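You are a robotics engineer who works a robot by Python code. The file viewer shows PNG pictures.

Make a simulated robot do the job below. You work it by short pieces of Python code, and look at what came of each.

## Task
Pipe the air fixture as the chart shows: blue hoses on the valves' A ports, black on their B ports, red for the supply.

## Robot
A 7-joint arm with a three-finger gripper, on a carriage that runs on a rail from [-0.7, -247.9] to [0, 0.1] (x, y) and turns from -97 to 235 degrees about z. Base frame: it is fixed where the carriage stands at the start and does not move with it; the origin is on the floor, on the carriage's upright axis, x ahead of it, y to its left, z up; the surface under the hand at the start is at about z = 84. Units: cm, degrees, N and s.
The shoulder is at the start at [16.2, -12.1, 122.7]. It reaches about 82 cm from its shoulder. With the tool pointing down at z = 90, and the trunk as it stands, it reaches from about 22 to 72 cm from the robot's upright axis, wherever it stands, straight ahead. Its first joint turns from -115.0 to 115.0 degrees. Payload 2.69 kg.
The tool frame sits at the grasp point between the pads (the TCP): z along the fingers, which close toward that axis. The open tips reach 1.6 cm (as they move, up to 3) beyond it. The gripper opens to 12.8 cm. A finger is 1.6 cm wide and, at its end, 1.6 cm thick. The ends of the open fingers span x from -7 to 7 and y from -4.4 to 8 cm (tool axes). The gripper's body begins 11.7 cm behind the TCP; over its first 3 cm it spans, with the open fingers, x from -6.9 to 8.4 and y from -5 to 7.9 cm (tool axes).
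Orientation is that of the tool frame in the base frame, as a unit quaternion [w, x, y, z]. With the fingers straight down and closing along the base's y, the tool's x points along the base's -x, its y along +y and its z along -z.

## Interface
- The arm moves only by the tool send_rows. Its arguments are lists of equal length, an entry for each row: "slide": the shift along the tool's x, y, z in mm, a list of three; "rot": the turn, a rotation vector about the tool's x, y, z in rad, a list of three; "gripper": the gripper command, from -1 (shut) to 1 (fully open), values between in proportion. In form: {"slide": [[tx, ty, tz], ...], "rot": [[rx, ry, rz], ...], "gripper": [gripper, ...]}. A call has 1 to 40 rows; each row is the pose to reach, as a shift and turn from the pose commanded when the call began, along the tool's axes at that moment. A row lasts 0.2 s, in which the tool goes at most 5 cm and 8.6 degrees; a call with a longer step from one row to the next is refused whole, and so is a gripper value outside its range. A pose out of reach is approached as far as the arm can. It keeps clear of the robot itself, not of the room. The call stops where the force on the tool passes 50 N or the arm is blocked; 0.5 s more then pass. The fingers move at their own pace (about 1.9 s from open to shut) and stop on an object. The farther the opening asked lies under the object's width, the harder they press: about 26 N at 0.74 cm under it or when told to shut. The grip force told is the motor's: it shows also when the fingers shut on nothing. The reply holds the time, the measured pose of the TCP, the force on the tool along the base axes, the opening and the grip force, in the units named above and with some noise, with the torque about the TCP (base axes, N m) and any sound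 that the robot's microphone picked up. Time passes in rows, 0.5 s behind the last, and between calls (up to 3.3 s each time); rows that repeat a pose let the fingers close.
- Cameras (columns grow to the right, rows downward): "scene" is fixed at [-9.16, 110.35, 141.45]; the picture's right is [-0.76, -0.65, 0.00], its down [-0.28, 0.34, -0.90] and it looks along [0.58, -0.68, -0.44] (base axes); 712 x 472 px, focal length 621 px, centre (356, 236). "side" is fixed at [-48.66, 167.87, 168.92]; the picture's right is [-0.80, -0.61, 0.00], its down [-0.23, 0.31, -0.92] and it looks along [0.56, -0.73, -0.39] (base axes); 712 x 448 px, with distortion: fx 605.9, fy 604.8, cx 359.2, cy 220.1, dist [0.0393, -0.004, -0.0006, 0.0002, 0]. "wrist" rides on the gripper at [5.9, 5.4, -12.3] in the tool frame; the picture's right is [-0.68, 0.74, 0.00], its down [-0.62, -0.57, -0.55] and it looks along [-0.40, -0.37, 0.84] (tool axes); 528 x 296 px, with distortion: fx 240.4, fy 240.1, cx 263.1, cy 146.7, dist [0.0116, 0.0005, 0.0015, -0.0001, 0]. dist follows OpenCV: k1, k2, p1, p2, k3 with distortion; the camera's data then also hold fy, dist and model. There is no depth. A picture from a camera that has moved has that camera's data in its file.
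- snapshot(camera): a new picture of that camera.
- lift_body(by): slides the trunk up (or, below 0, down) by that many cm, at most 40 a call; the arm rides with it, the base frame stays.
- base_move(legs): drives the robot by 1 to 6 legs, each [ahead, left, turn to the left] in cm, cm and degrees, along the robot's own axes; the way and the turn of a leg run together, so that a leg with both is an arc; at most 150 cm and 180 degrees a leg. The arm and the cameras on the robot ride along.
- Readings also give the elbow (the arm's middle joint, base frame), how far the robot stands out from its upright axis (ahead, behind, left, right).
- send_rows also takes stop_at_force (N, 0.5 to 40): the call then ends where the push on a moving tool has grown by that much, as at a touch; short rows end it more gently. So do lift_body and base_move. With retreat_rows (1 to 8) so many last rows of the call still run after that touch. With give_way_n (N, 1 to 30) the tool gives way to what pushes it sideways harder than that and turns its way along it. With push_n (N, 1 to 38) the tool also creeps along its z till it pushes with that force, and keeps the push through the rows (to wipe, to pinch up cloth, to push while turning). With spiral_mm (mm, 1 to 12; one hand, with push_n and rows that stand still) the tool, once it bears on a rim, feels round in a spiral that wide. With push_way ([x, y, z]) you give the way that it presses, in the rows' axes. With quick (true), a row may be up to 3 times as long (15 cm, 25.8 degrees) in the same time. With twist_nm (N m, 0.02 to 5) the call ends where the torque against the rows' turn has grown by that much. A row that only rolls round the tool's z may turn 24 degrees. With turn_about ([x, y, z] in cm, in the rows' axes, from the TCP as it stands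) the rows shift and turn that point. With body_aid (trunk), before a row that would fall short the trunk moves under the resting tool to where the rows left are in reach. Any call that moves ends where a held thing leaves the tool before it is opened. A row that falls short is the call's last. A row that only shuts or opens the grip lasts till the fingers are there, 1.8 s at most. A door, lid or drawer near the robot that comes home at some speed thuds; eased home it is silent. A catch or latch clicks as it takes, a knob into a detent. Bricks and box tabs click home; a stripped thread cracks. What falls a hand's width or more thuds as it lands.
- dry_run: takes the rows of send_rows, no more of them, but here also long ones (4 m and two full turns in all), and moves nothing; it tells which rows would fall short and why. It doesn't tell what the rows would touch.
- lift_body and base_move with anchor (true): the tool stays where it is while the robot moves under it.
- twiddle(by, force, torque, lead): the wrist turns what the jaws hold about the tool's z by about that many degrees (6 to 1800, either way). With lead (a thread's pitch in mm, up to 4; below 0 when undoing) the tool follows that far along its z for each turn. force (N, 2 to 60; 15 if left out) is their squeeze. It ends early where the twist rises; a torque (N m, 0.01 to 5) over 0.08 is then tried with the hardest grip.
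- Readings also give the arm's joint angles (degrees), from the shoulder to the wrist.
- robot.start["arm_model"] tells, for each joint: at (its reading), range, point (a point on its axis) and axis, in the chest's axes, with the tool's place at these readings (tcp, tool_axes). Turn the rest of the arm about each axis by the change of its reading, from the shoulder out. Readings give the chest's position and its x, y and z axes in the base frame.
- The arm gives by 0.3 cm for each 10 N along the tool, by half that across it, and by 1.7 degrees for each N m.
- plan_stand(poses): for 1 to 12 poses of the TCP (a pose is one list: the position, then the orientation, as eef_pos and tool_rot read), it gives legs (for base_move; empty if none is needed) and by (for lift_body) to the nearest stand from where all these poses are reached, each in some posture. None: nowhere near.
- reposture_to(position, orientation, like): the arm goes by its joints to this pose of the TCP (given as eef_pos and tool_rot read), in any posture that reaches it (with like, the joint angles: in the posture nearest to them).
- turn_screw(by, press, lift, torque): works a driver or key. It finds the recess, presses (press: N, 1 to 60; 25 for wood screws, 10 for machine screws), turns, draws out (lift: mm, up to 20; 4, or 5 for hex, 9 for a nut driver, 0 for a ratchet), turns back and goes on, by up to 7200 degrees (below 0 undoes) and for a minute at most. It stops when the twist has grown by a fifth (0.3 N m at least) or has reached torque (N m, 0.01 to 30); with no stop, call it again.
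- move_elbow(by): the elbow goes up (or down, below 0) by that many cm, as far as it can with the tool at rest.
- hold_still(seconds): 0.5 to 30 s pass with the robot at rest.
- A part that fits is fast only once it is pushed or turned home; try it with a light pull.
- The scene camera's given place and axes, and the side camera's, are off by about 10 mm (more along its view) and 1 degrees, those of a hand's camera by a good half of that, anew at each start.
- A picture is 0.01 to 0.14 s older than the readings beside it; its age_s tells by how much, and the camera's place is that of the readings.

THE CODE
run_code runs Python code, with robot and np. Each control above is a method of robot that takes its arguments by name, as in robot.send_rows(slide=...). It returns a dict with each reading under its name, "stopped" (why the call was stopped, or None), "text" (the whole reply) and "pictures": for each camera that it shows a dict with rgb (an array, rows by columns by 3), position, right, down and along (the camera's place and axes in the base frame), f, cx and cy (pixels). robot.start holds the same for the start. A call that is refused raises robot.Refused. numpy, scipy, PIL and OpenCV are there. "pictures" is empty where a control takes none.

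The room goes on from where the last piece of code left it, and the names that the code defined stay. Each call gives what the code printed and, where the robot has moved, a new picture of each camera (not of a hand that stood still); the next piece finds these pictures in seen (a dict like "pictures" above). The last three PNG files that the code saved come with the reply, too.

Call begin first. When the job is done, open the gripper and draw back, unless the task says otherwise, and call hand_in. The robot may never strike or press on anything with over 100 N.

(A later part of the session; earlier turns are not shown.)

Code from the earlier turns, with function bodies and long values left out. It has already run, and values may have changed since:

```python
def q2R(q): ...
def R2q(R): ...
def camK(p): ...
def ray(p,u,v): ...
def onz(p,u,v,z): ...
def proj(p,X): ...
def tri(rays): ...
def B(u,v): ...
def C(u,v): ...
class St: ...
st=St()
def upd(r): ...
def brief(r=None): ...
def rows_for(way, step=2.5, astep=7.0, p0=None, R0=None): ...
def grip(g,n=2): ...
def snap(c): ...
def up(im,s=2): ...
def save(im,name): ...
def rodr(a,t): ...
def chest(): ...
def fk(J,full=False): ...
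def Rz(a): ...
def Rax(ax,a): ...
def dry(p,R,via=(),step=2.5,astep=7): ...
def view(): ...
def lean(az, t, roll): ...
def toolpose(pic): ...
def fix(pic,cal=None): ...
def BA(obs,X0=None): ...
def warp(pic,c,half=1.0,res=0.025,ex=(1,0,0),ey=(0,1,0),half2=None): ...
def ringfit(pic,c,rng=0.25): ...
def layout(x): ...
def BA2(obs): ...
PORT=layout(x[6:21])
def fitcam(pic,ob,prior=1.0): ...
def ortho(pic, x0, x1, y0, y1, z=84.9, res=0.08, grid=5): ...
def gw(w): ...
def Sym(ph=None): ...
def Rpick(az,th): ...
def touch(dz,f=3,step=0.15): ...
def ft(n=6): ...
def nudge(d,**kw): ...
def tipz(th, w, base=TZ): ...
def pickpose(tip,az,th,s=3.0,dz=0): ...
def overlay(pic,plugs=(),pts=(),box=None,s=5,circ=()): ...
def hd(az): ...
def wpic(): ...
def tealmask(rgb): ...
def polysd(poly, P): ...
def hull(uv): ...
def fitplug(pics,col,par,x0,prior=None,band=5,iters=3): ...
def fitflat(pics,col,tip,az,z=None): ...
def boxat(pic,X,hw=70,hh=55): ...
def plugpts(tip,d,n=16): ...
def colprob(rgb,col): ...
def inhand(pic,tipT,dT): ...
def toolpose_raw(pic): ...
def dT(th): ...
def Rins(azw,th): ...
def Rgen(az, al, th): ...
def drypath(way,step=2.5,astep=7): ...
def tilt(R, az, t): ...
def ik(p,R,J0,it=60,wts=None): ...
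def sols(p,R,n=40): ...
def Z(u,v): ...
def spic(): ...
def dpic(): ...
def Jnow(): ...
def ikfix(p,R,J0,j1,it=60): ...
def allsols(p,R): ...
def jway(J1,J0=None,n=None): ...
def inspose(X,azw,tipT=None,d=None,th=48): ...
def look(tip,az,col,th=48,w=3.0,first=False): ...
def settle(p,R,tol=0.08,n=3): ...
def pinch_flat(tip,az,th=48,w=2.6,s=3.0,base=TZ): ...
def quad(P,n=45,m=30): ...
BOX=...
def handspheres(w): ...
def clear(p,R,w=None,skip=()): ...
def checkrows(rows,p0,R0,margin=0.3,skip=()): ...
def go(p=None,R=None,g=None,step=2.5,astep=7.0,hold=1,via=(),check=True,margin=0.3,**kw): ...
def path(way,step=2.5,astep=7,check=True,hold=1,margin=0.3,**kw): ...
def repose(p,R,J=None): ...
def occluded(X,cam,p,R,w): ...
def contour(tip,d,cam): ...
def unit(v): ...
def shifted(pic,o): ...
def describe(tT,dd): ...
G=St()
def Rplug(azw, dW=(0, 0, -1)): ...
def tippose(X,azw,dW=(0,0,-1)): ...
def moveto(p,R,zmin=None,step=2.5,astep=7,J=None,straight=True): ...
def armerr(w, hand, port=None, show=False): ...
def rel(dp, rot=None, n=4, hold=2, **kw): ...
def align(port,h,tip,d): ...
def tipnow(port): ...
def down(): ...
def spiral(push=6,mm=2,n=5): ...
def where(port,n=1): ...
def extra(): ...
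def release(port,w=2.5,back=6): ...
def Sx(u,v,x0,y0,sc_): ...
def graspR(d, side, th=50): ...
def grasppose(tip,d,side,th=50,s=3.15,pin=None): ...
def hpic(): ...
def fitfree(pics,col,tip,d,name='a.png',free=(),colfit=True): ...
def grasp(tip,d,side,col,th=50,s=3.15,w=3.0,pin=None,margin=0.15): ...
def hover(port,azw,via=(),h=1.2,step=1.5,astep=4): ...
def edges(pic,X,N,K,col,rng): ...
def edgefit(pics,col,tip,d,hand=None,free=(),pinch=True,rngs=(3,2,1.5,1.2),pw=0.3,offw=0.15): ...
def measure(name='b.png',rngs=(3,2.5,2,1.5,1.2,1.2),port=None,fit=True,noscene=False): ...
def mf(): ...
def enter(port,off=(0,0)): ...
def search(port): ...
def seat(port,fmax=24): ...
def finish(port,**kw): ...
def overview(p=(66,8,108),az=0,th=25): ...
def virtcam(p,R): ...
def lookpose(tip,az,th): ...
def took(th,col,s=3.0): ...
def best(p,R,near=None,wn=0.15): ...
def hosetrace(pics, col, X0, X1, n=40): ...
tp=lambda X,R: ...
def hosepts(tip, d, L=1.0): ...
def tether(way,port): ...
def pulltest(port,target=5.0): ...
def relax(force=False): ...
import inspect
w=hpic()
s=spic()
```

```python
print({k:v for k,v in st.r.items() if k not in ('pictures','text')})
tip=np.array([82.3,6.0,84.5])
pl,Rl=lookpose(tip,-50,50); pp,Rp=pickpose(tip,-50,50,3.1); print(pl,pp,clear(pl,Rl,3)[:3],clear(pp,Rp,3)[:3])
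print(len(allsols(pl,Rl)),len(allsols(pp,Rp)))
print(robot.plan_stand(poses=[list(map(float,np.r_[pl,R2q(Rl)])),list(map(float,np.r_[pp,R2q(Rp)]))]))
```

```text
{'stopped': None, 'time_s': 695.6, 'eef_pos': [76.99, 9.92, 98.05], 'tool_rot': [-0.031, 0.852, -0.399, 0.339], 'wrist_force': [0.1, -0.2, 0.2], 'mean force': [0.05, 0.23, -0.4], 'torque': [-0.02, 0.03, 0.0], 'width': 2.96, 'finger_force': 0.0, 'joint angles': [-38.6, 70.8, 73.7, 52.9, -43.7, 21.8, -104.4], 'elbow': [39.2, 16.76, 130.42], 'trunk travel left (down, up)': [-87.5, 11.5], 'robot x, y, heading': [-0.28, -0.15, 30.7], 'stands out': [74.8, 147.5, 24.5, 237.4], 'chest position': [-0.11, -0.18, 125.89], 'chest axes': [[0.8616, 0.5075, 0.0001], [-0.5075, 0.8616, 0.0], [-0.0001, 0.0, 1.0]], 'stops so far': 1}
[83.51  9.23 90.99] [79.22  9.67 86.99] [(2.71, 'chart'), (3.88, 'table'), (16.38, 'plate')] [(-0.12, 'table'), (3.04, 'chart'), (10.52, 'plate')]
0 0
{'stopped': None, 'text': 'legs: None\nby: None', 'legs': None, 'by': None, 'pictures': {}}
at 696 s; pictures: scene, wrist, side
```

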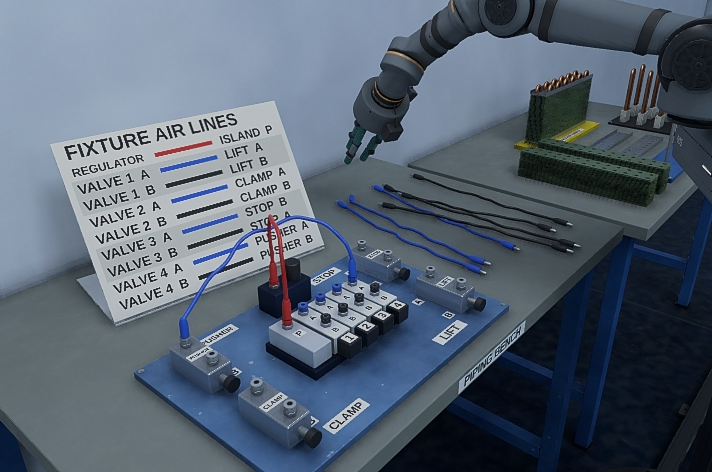

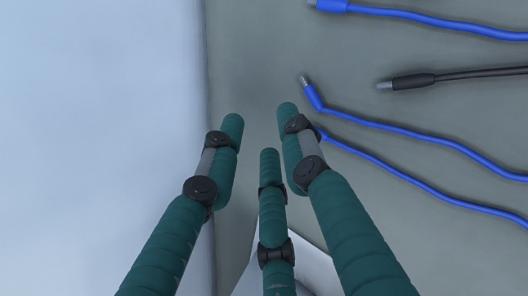

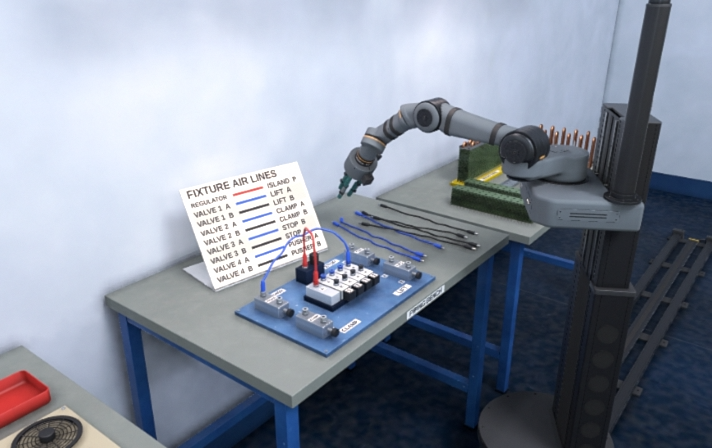

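```python
c=tip-3.1*hd(-50)
for th in (45,50,54):
    for az in (-50,-45,-40,-35,-30,-25,-20):
        p,R=pickpose(c+3.1*hd(az),az,th,3.1)
        t=robot.dry_run(**rows_for([(p,R,st.g)],50,90))['text']
        print(th,az,len(allsols(p,R)),t[:170].replace('\n',' '))
```

```text
45 -50 0 would fall short: row 1 (row 1: the arm can't take that pose from this posture; short by 0.5 cm and 1.0 degrees; the last pose is in reach with the trunk moved by -10.0 c
45 -45 3 every row is in reach
45 -40 4 every row is in reach
45 -35 5 every row is in reach
45 -30 5 every row is in reach
45 -25 7 every row is in reach
45 -20 8 every row is in reach
50 -50 0 would fall short: row 1 (row 1: the arm can't take that pose from this posture; short by 0.6 cm and 2.0 degrees; the last pose is in reach with the trunk moved by -10.0 c
50 -45 2 every row is in reach
50 -40 5 every row is in reach
50 -35 6 every row is in reach
50 -30 6 every row is in reach
50 -25 11 every row is in reach
50 -20 11 every row is in reach
54 -50 0 would fall short: row 1 (row 1: the arm can't take that pose from this posture; short by 0.7 cm and 2.0 degrees; the last pose is in reach with the trunk moved by -10.0 c
54 -45 4 every row is in reach
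54 -40 5 every row is in reach
54 -35 5 every row is in reach
54 -30 10 every row is in reach
54 -25 11 every row is in reach
54 -20 12 every row is in reach
at 696 s; pictures: scene, wrist, side
```

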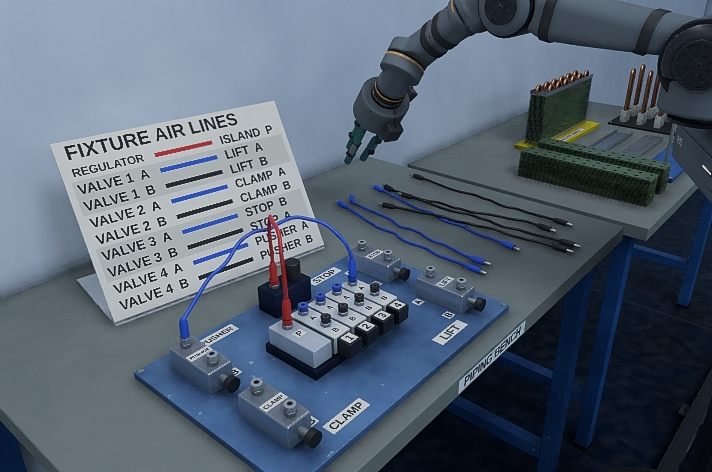

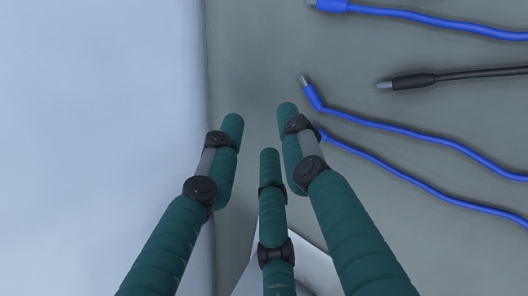

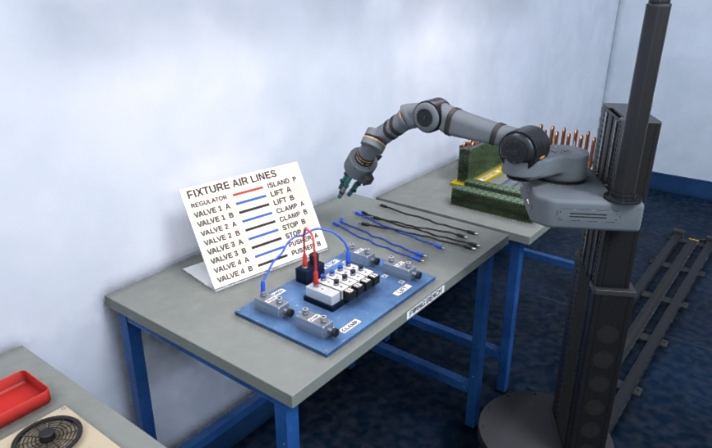

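```python
def look2(tip,az,col,azv,th=48,w=3.0,first=False):
    c=np.array(tip,float)-3*hd(az)
    p,R=lookpose(c+3*hd(azv),azv,th); st.g=gw(w)
    if first: moveto(p+[0,0,4],R)
    go(p,R,hold=2)
    pic=wpic(); tip2,az2,e=fitflat([pic],col,np.array(tip,float),az); print('plug',tip2,round(az2,1),round(e,2))
    save(overlay(pic,[(tip2,hd(az2))],box=boxat(pic,tip2-3*hd(az2),90,70),s=5),'a.png')
    return tip2,az2
tip,az=look2(np.array([82.3,6.0,84.5]),-50,'blue',-25,th=50); brief()
w=wpic(); save(ortho(w,70,90,-3,19,z=84.5,res=0.03,grid=2),'c.png')
```

```text
plug [82.21  6.05 84.5 ] -50.1 0.25
pos [81.14 11.28 90.79] z [ 0.7  -0.33 -0.64] x [ 0.29 -0.68  0.67] F [0.3, 0.3, 0.2] T [-0.02, -0.01, -0.01] w 2.96 ff 0.0 stop None J [-33.2, 59.6, 100.7, 18.4, -66.0, 30.3, -83.0]
at 697 s; pictures: scene, wrist, side, a.png, c.png
```

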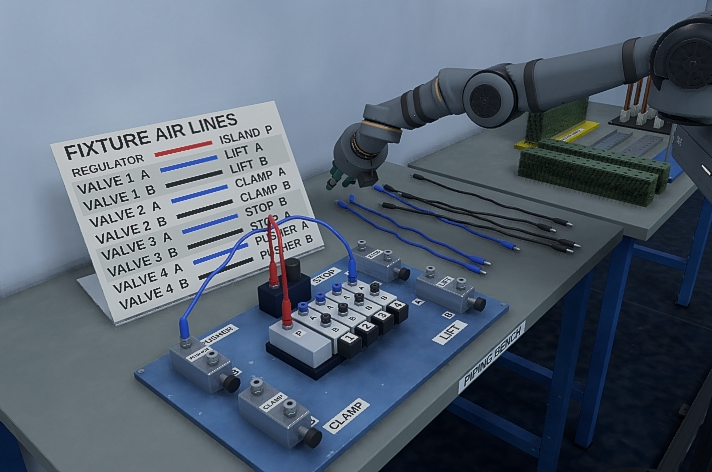

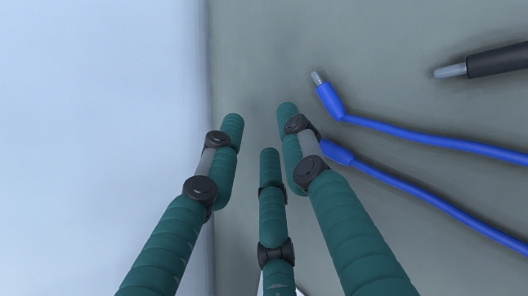

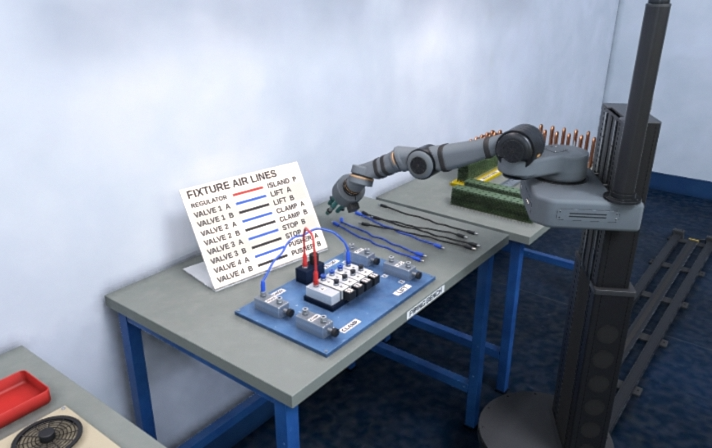

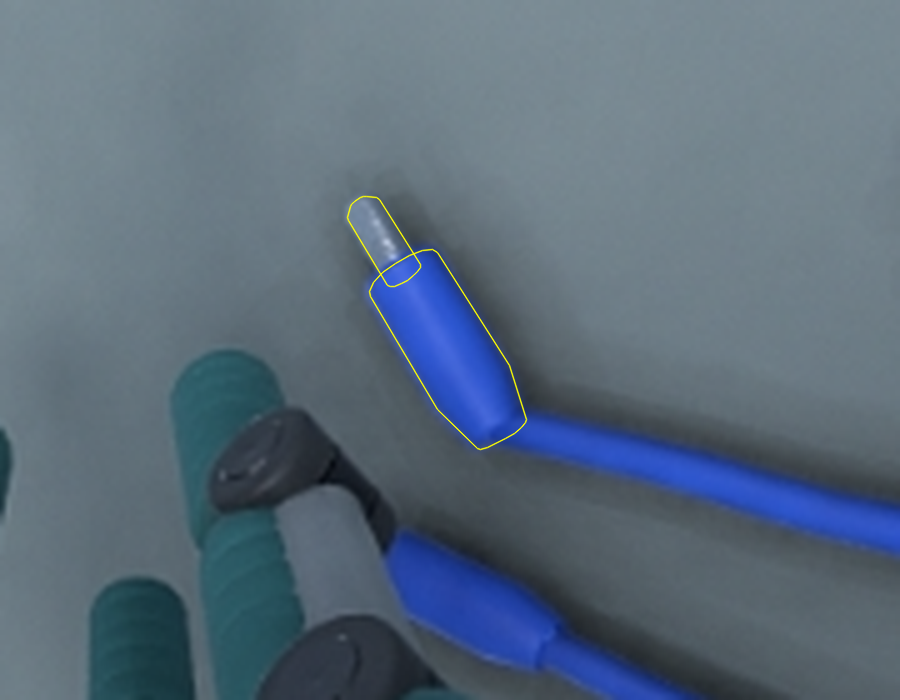

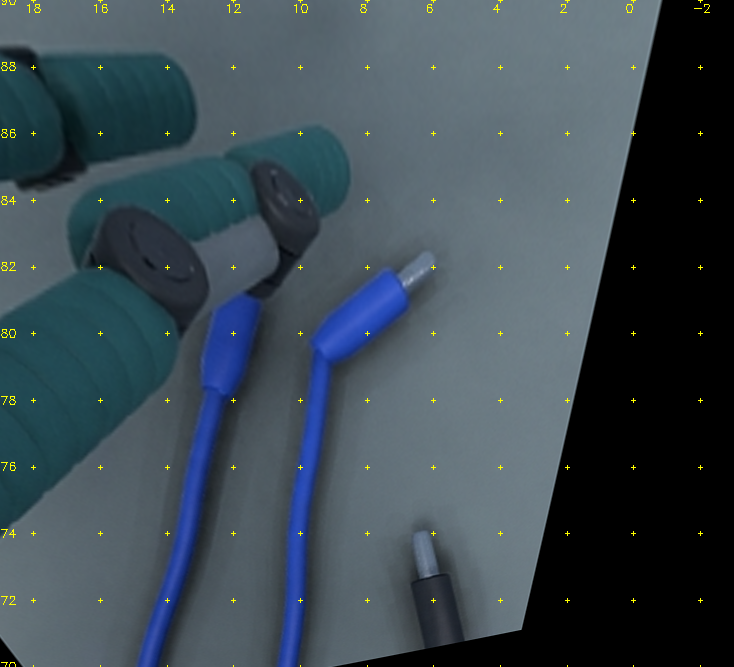

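```python
r=upd(robot.lift_body(by=-6,anchor=True)); brief(); print(r['elbow'],r['chest position'])
c=tip-3.1*hd(az); azp=-42
p,R=pickpose(c+3.1*hd(azp),azp,50,3.1); print(drypath([(p+[0,0,2.5],R),(p-[0,0,0.5],R)]))
```

```text
pos [81.11 11.3  90.8 ] z [ 0.7  -0.33 -0.64] x [ 0.29 -0.68  0.67] F [-0.2, -0.9, 0.2] T [0.02, 0.01, -0.01] w 2.96 ff 0.0 stop None J [-39.2, 66.5, 91.2, 24.9, -60.9, 31.6, -89.9]
[39.44, 19.01, 115.9] [-0.0, -0.12, 119.88]
every row is in reach
at 699 s; pictures: scene, wrist, side
```

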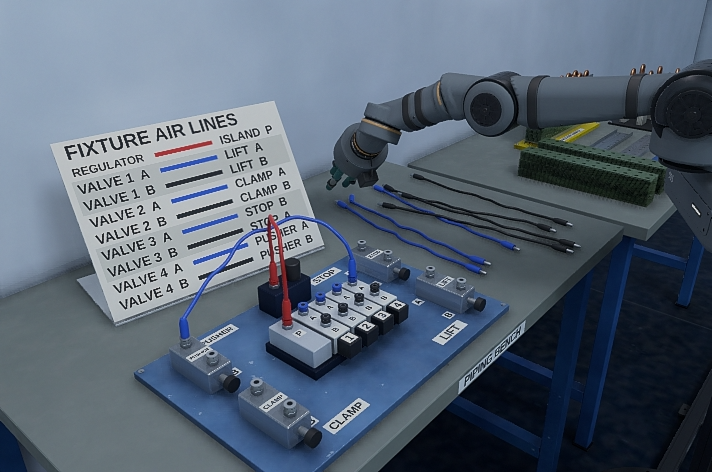

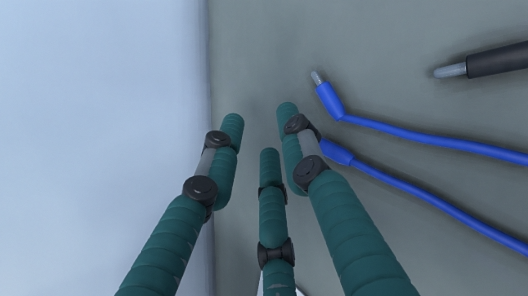

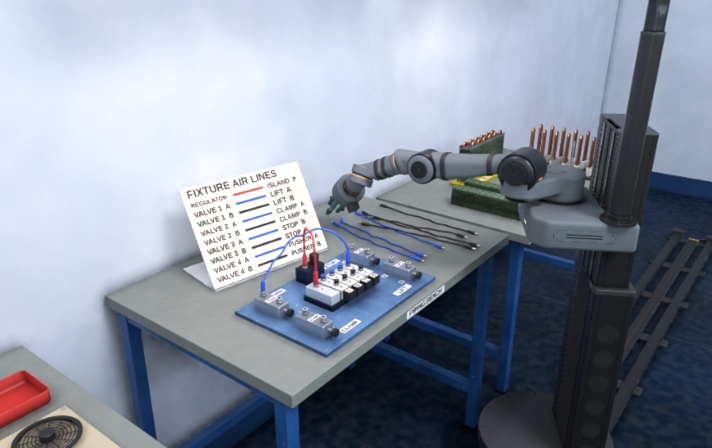

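```python
ok=pinch_flat(c+3.1*hd(azp),azp,th=50,w=2.6,s=3.1); print(ok)
if ok: took(50,'blue',3.1)
```

```text
STOPPED stopped in row 8: the force on the tool changed by as much as was asked; the commanded pose now lies on the row's line, as far along as the tool got
touch at [78.88  9.45 87.41] expected [78.96  9.56] 87.21
pos [79.05  9.52 87.03] z [ 0.57 -0.51 -0.65] x [ 0.08 -0.75  0.66] F [0.3, -0.1, 0.0] T [-0.02, -0.04, 0.02] w 1.61 ff 25.7 stop None J [-28.3, 50.2, 98.5, 17.6, -71.7, 51.4, -76.1]
True
at 706 s; pictures: scene, wrist, side, b.png
```

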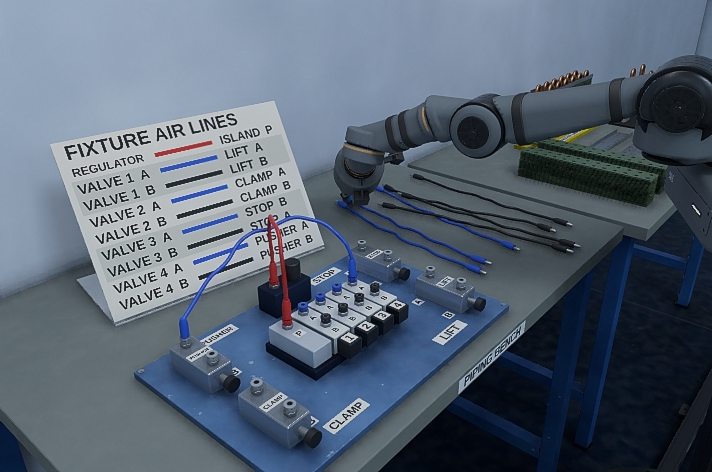

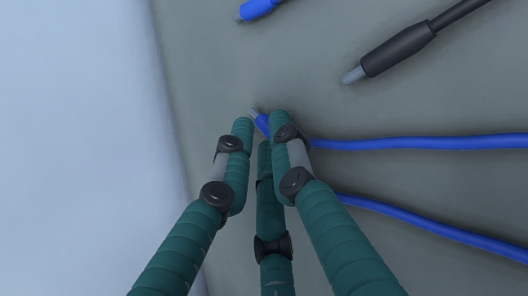

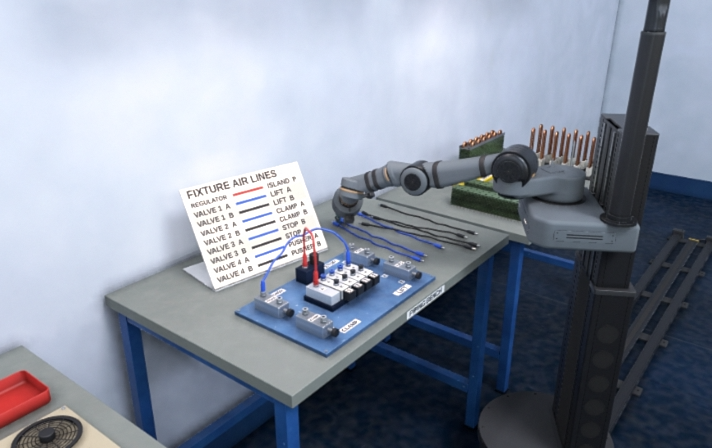

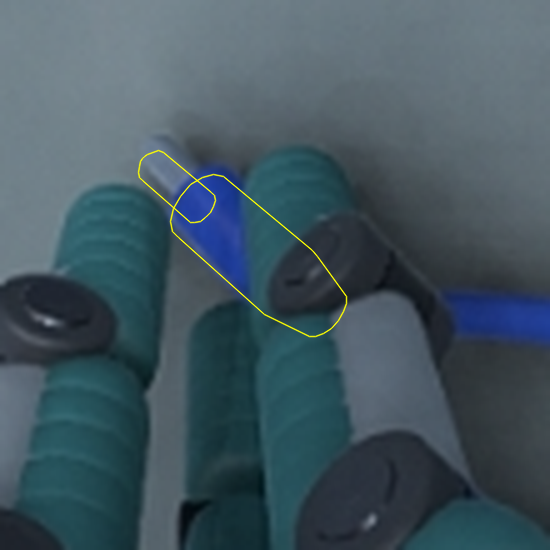

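```python
z0=st.p[2]
c2=np.array([78.5,7.0,84.5]); p,R=pickpose(c2+3.1*hd(-18),-18,50,3.1)
go(st.p+[0,0,1.2],step=1); go(np.r_[p[:2],z0+1.2],R,step=1,astep=4); go(np.r_[p[:2],z0+0.1],R,step=0.3,check=False,stop_at_force=3)
grip(gw(2.8),3); go(st.p+[0,0,3],step=1,check=False)
tip,az=look(c2+3.1*hd(-26),-26,'blue',th=50); brief()
```

```text
plug [81.49  6.22 84.5 ] -18.1 0.28
pos [79.27 10.1  90.93] z [ 0.69 -0.33 -0.65] x [ 0.29 -0.69  0.66] F [0.1, 0.2, -1.0] T [-0.01, 0.01, -0.04] w 2.97 ff 0.0 stop None J [-46.0, 75.4, 87.8, 29.3, -59.8, 29.8, -90.1]
at 714 s; pictures: scene, wrist, side, a.png
```

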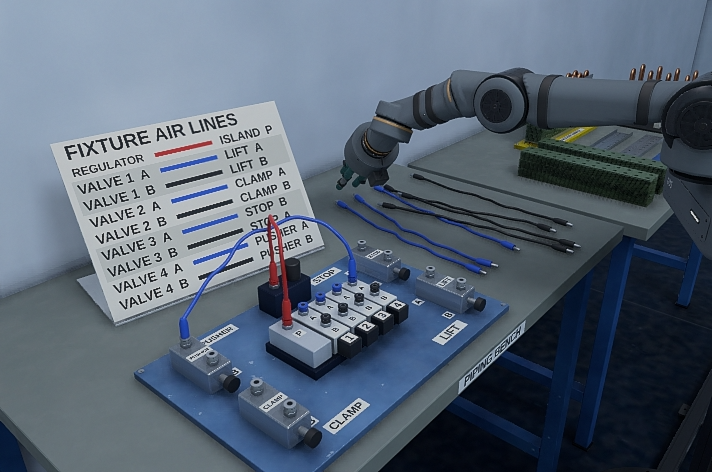

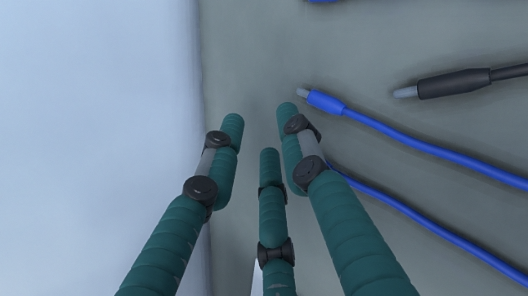

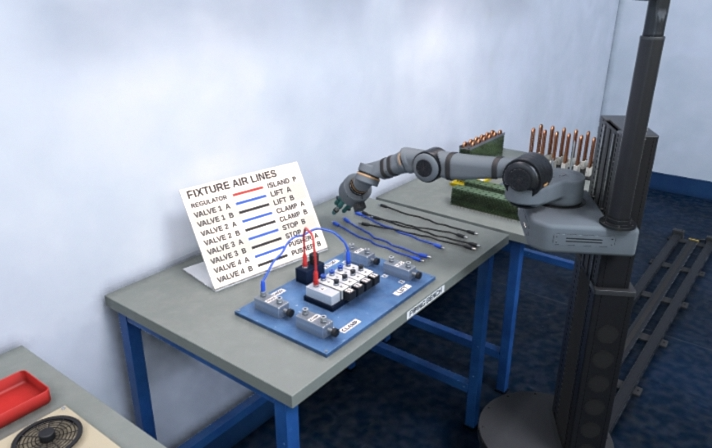

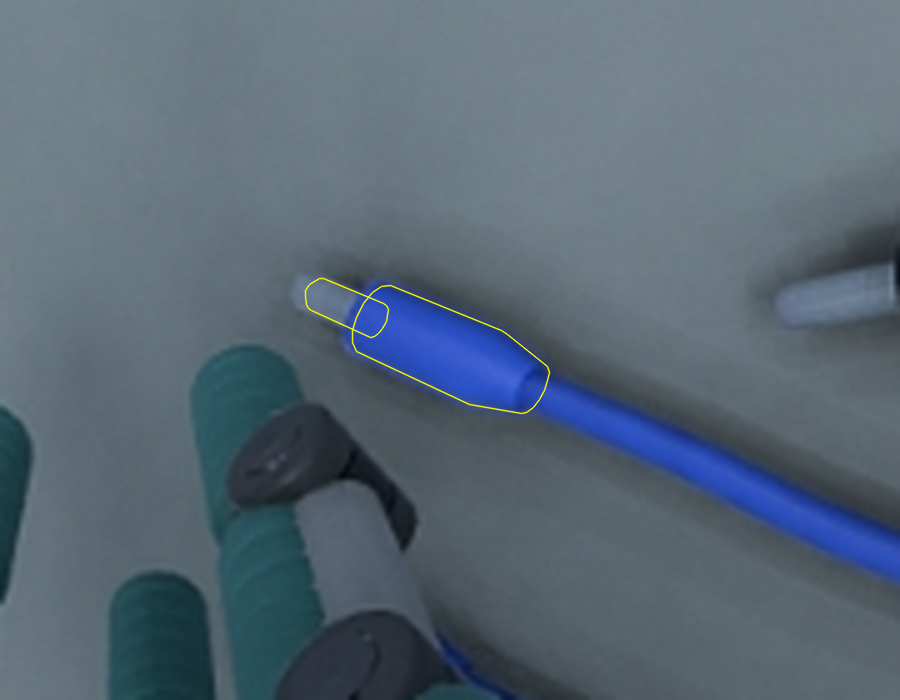

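```python
ok=pinch_flat(tip+0.2*hd(az),az,th=50,w=2.6,s=3.1); print(ok)
if ok: took(50,'blue',3.1)
```

```text
STOPPED stopped in row 9: the force on the tool changed by as much as was asked; the commanded pose now lies on the row's line, as far along as the tool got
touch at [77.26  7.76 87.26] expected [77.13  7.64] 87.21
pos [77.15  7.86 87.11] z [ 0.73 -0.23 -0.64] x [ 0.38 -0.65  0.66] F [0.7, 0.5, 0.5] T [-0.01, 0.01, 0.0] w 1.59 ff 25.8 stop None J [-52.9, 88.3, 90.6, 33.2, -58.1, 13.9, -90.8]
True
at 722 s; pictures: scene, wrist, side, b.png
```

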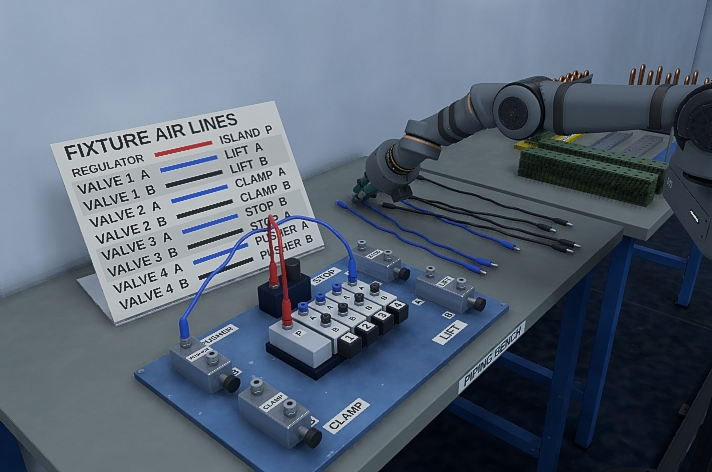

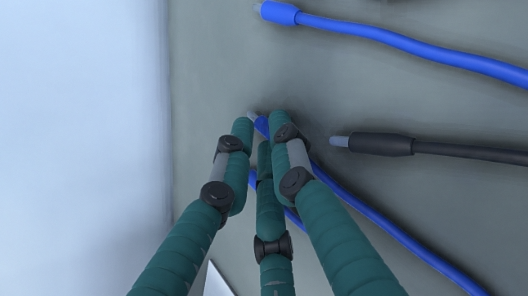

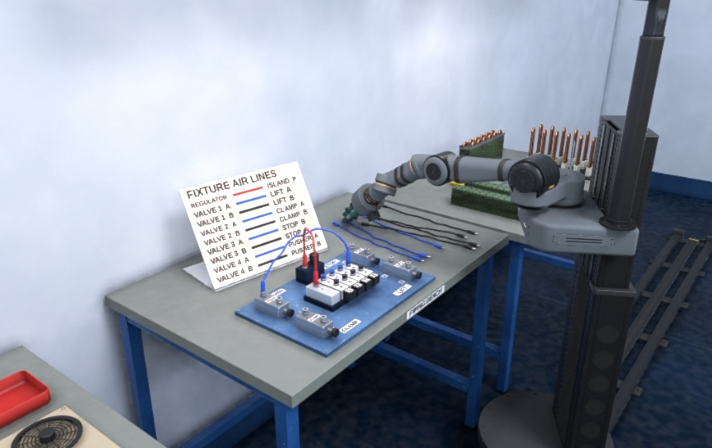

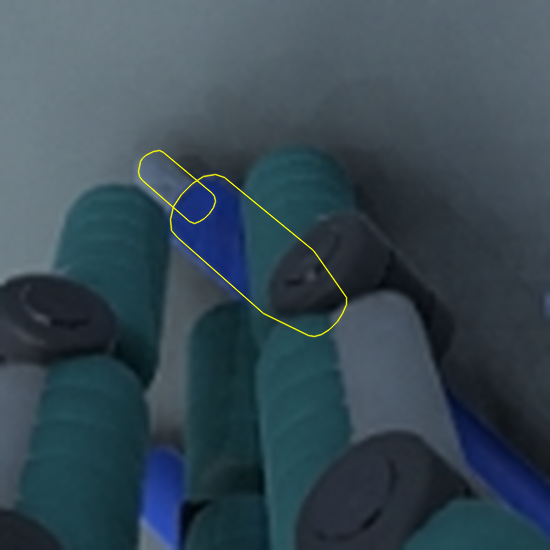

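```python
go(st.p+[-1,0,6],step=1.5); upd(robot.lift_body(by=7)); brief()
for a in (-15,-20,-25,-30,-35,-40,-45):
    for D in (33,36):
        t=np.r_[PORT['SB'][:2]+D*hd(a)[:2],84.5]; p,R=pickpose(t,a,50,3.1)
        print(a,D,t[:2],len(allsols(p,R)),[x for x in clear(p,R,2.6) if x[1]!='table'][:2])
```

```text
pos [76.19  7.78 99.98] z [ 0.73 -0.23 -0.64] x [ 0.38 -0.65  0.66] F [-0.3, 0.3, -0.6] T [0.03, 0.05, 0.01] w 1.59 ff 26.0 stop None J [-58.1, 93.6, 79.2, 43.6, -54.5, 14.5, -94.9]
-15 33 [82.98 23.5 ] 7 [(-1.08, 'chart'), (4.53, 'cylS')]
-15 36 [85.88 22.73] 8 [(-1.28, 'chart'), (6.79, 'cylS')]
-20 33 [82.12 20.76] 9 [(0.31, 'chart'), (4.47, 'cylS')]
-20 36 [84.94 19.73] 6 [(0.32, 'chart'), (6.68, 'cylS')]
-25 33 [81.02 18.1 ] 8 [(2.05, 'chart'), (4.4, 'cylS')]
-25 36 [83.73 16.83] 7 [(1.54, 'chart'), (6.66, 'cylS')]
-30 33 [79.69 15.55] 8 [(3.82, 'chart'), (4.43, 'cylS')]
-30 36 [82.28 14.05] 7 [(2.93, 'chart'), (6.63, 'plate')]
-35 33 [78.14 13.12] 7 [(4.58, 'cylS'), (5.21, 'chart')]
-35 36 [80.6 11.4] 7 [(4.26, 'chart'), (6.44, 'plate')]
-40 33 [76.39 10.83] 11 [(4.85, 'cylS'), (5.15, 'plate')]
-40 36 [78.68  8.91] 7 [(5.7, 'chart'), (6.44, 'plate')]
-45 33 [74.44  8.71] 10 [(5.2, 'cylS'), (5.28, 'plate')]
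-45 36 [76.56  6.59] 9 [(6.65, 'plate'), (7.19, 'chart')]
at 725 s; pictures: scene, wrist, side
```

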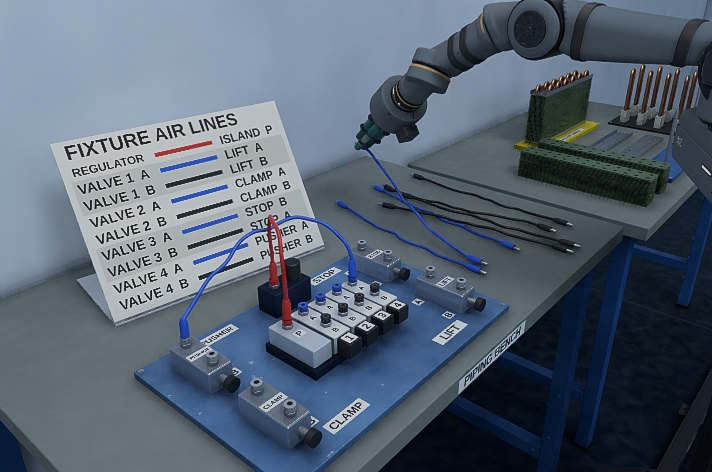

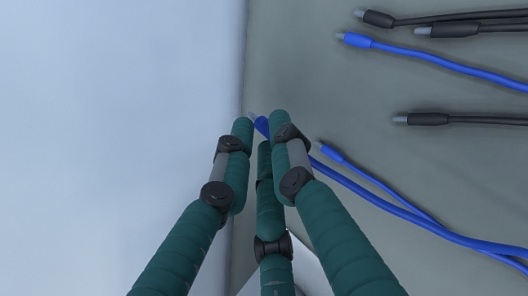

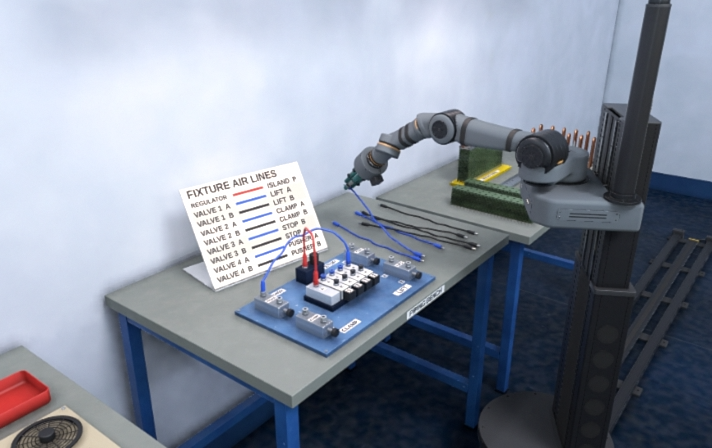

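```python
go([68,10.5,108],Rpick(-5,45),step=2); upd(robot.lift_body(by=9)); brief()
go([65,11.5,128],Rpick(0,35),step=1.5,hold=3); brief(); print(st.r['chest position'])
```

```text
pos [ 68.13  10.56 117.14] z [ 0.7  -0.06 -0.71] x [ 0.57 -0.55  0.61] F [0.4, 0.0, -0.9] T [-0.02, 0.05, -0.02] w 1.59 ff 25.9 stop None J [-54.7, 93.8, 48.4, 88.5, -54.8, -3.7, -96.1]
pos [ 64.79  11.52 127.85] z [ 0.57 -0.01 -0.82] x [ 0.71 -0.5   0.5 ] F [-0.4, 0.3, -0.5] T [-0.03, 0.01, -0.01] w 1.59 ff 25.5 stop None J [24.4, -8.3, 10.0, 118.6, -32.8, 22.2, -117.9]
[-0.11, -0.1, 134.93]
at 731 s; pictures: scene, wrist, side
```

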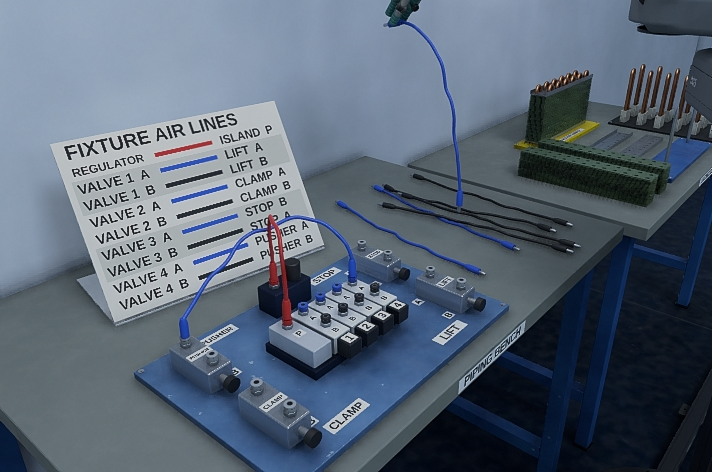

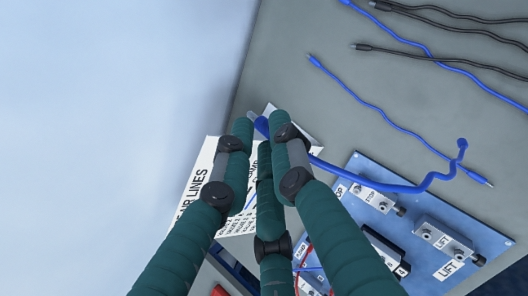

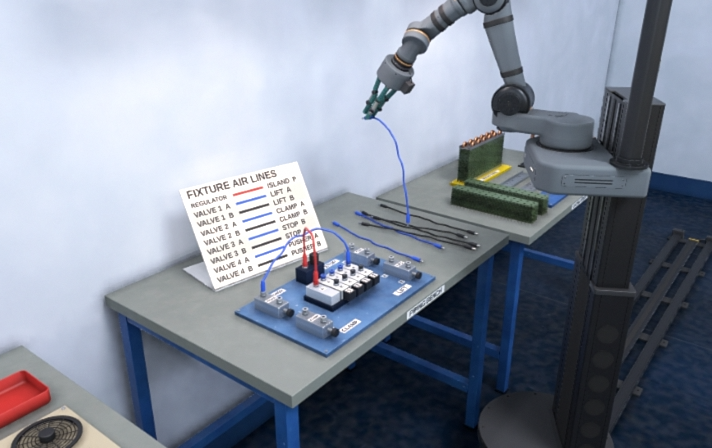

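```python
Rt=tilt(Rins(185,50),-20,25)
pt=np.array([62,10,127.])
J=best(pt,Rt); print(J, Jnow())
way=jway(J); print(np.array([a for a,b in way])[::3]); print([round(float(np.degrees(np.arctan2(*(-(b@G.d))[1::-1])))) for a,b in way[::3]])
moveto(pt,Rt,astep=5); upd(robot.hold_still(seconds=4)); brief()
```

```text
[ 0.   40.27 20.86 95.48  1.82 58.62 -6.49] [  24.4   -8.3   10.   118.6  -32.8   22.2 -117.9]
[[ 64.8   10.62 127.59]
 [ 64.25   8.76 126.82]
 [ 63.28   8.18 126.27]
 [ 62.41   8.72 126.24]
 [ 62.    10.   127.  ]]
[169, 138, 106, 59, -20]
would fall short: row 39 (row 39: joint 7 at its end (1 is at the shoulder); short by 0.0 cm and 123.0 degrees
would fall short: row 39 (row 39: joint 7 at its end (1 is at the shoulder); short by 0.1 cm and 123.0 degrees
reposture
pos [ 62.01   9.96 126.89] z [ 0.28  0.19 -0.94] x [-0.85  0.49 -0.16] F [-0.1, -0.5, 0.6] T [-0.02, 0.02, 0.02] w 1.59 ff 25.9 stop None J [2.6, 36.8, 19.8, 97.1, 1.9, 57.7, -5.4]
at 740 s; pictures: scene, wrist, side
```

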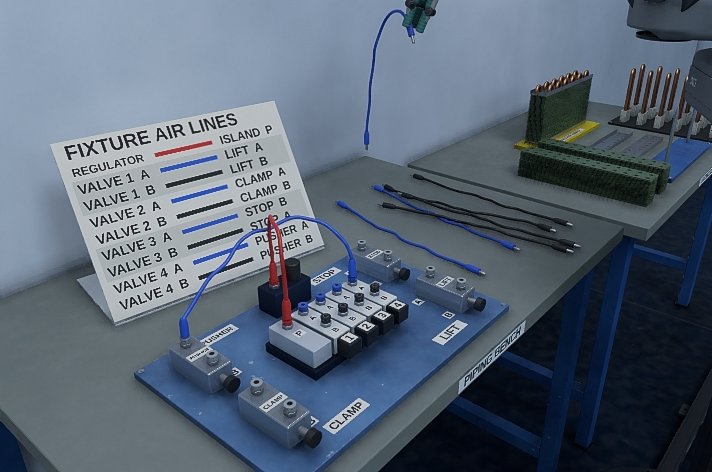

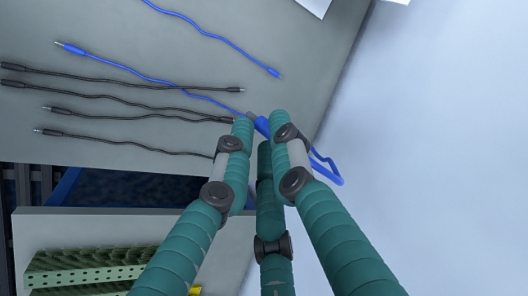

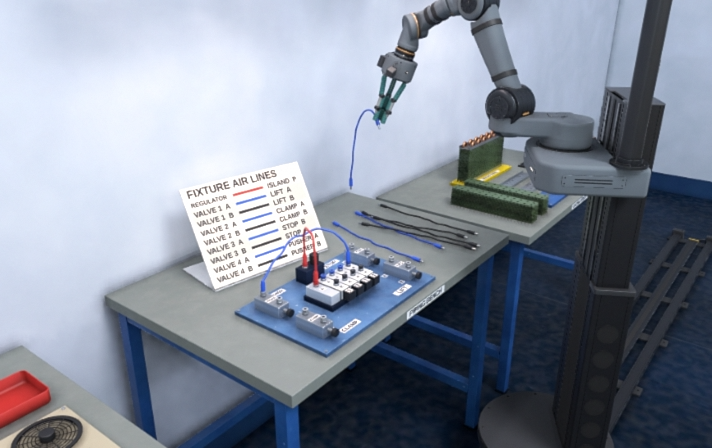

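```python
s=spic();d=dpic();w=wpic()
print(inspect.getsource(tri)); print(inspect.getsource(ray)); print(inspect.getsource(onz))
for z in (92,94,96,98): print(z,onz(s,(366,151),z) if True else 0, onz(d,(350.5,192),z))
```

```text
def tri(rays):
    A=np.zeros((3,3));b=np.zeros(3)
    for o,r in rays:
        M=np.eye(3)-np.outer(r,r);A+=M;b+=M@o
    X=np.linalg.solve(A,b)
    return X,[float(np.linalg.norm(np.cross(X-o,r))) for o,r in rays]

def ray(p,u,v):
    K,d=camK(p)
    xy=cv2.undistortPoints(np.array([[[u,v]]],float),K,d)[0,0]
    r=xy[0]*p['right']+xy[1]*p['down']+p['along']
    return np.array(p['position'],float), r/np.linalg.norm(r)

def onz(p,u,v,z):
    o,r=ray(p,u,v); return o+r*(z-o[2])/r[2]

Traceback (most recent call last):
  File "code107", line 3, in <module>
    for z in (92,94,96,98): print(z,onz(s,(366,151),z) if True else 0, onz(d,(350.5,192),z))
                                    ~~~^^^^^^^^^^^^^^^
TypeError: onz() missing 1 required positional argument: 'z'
at 743 s; pictures: none, as the robot has not moved
```

```python
for z in (92,94,96,98): print(z,onz(s,366,151,z), onz(d,350.5,192,z))
print(tri([ray(s,366,151),ray(d,350.5,192)]))
print(proj(w,np.array([onz(s,366,151,z) for z in (92,94,96,98)])))
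save(up(w['rgb'][60:220,200:400],5),'a.png')
```

```text
92 [85.56 -3.5  92.  ] [83.74 -1.65 92.  ]
94 [81.78  1.06 94.  ] [80.28  2.77 94.  ]
96 [77.99  5.61 96.  ] [76.82  7.18 96.  ]
98 [74.21 10.17 98.  ] [73.36 11.6  98.  ]
(array([72.16, 12.87, 98.88]), [0.2917437435390063, 0.29174374353902194])
[[285.78 146.87]
 [281.68 130.83]
 [276.78 111.67]
 [270.83  88.36]]
at 743 s; pictures: a.png
```

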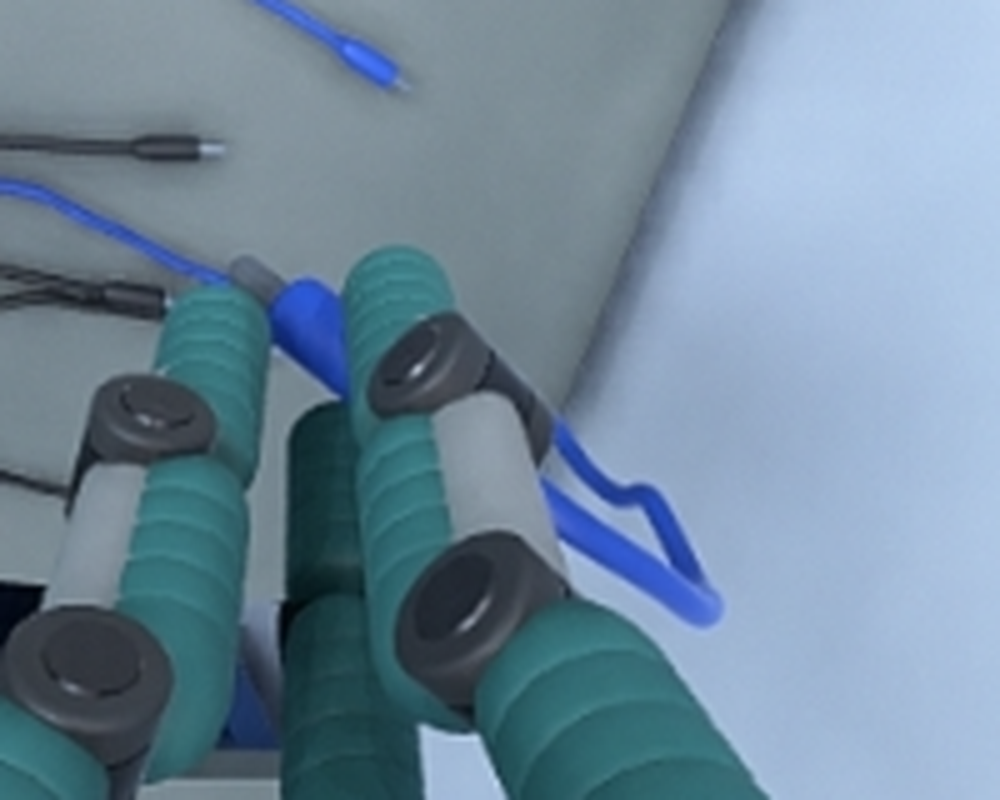

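```python
go([66,21.5,121],step=1.2,hold=3); upd(robot.hold_still(seconds=1.5))
go([66,21.5,115],step=1,hold=3); brief()
w=wpic(); s=spic(); save(up(w['rgb'],2),'a.png')
```

```text
pos [ 66.09  21.7  115.08] z [ 0.28  0.19 -0.94] x [-0.85  0.49 -0.16] F [-0.6, 1.4, -0.5] T [0.03, 0.03, -0.01] w 1.59 ff 26.6 stop None J [-8.0, 33.1, 40.2, 92.3, 8.5, 35.9, 10.9]
at 751 s; pictures: scene, wrist, side, a.png
```

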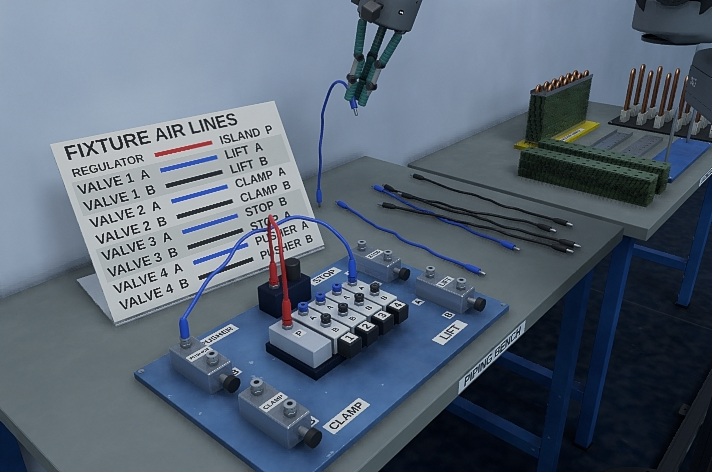

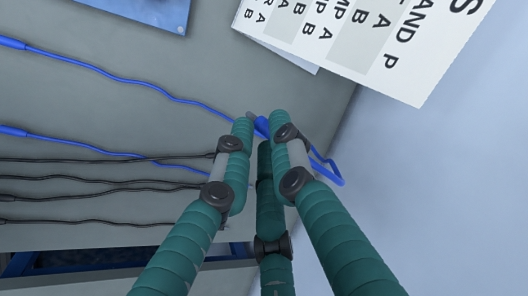

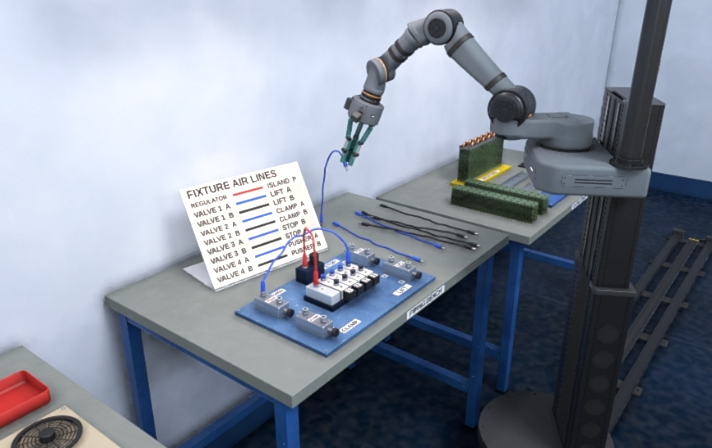

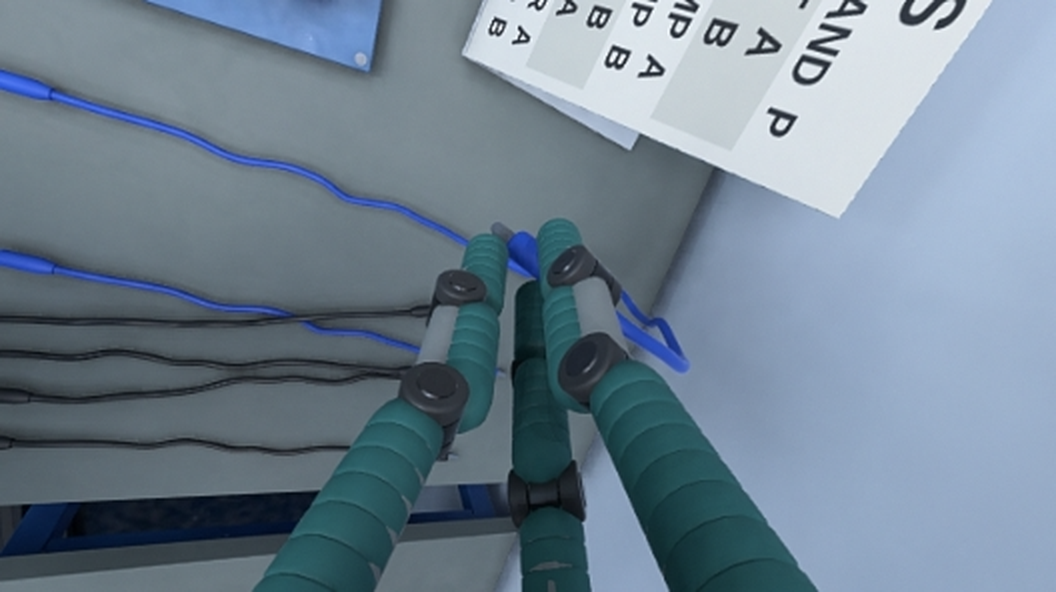

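```python
print(onz(s,320,208,84.2))
ph,Rh=tippose(PORT['SB']+[0,0,4],190); print(ph,clear(*tippose(PORT['SB']-[0,0,1.6],190))[:4])
way=[(np.array([62,24,111.]),Rt),(np.array([57,27.5,105.]),tilt(Rins(187,50),-25,20)),(np.array([52.5,31,100.]),tilt(Rins(190,50),-25,10))]
print(drypath(way+[(ph,Rh)]))
path(way,step=1,astep=3,hold=3); brief()
w=wpic(); save(up(w['rgb'],2),'a.png')
```

```text
[82.8  16.09 84.2 ]
[48.65 31.61 99.16] [(0.75, 'SB'), (1.0, 'cylS'), (1.88, 'rodS'), (3.29, 'cylL')]
every row is in reach
pos [52.31 31.07 99.81] z [ 0.5   0.17 -0.85] x [-0.82  0.41 -0.4 ] F [0.1, 0.7, -0.9] T [-0.01, 0.01, -0.02] w 1.59 ff 25.7 stop None J [-96.6, 112.8, 70.6, 76.5, 74.2, 3.0, -38.7]
at 758 s; pictures: scene, wrist, side, a.png
```

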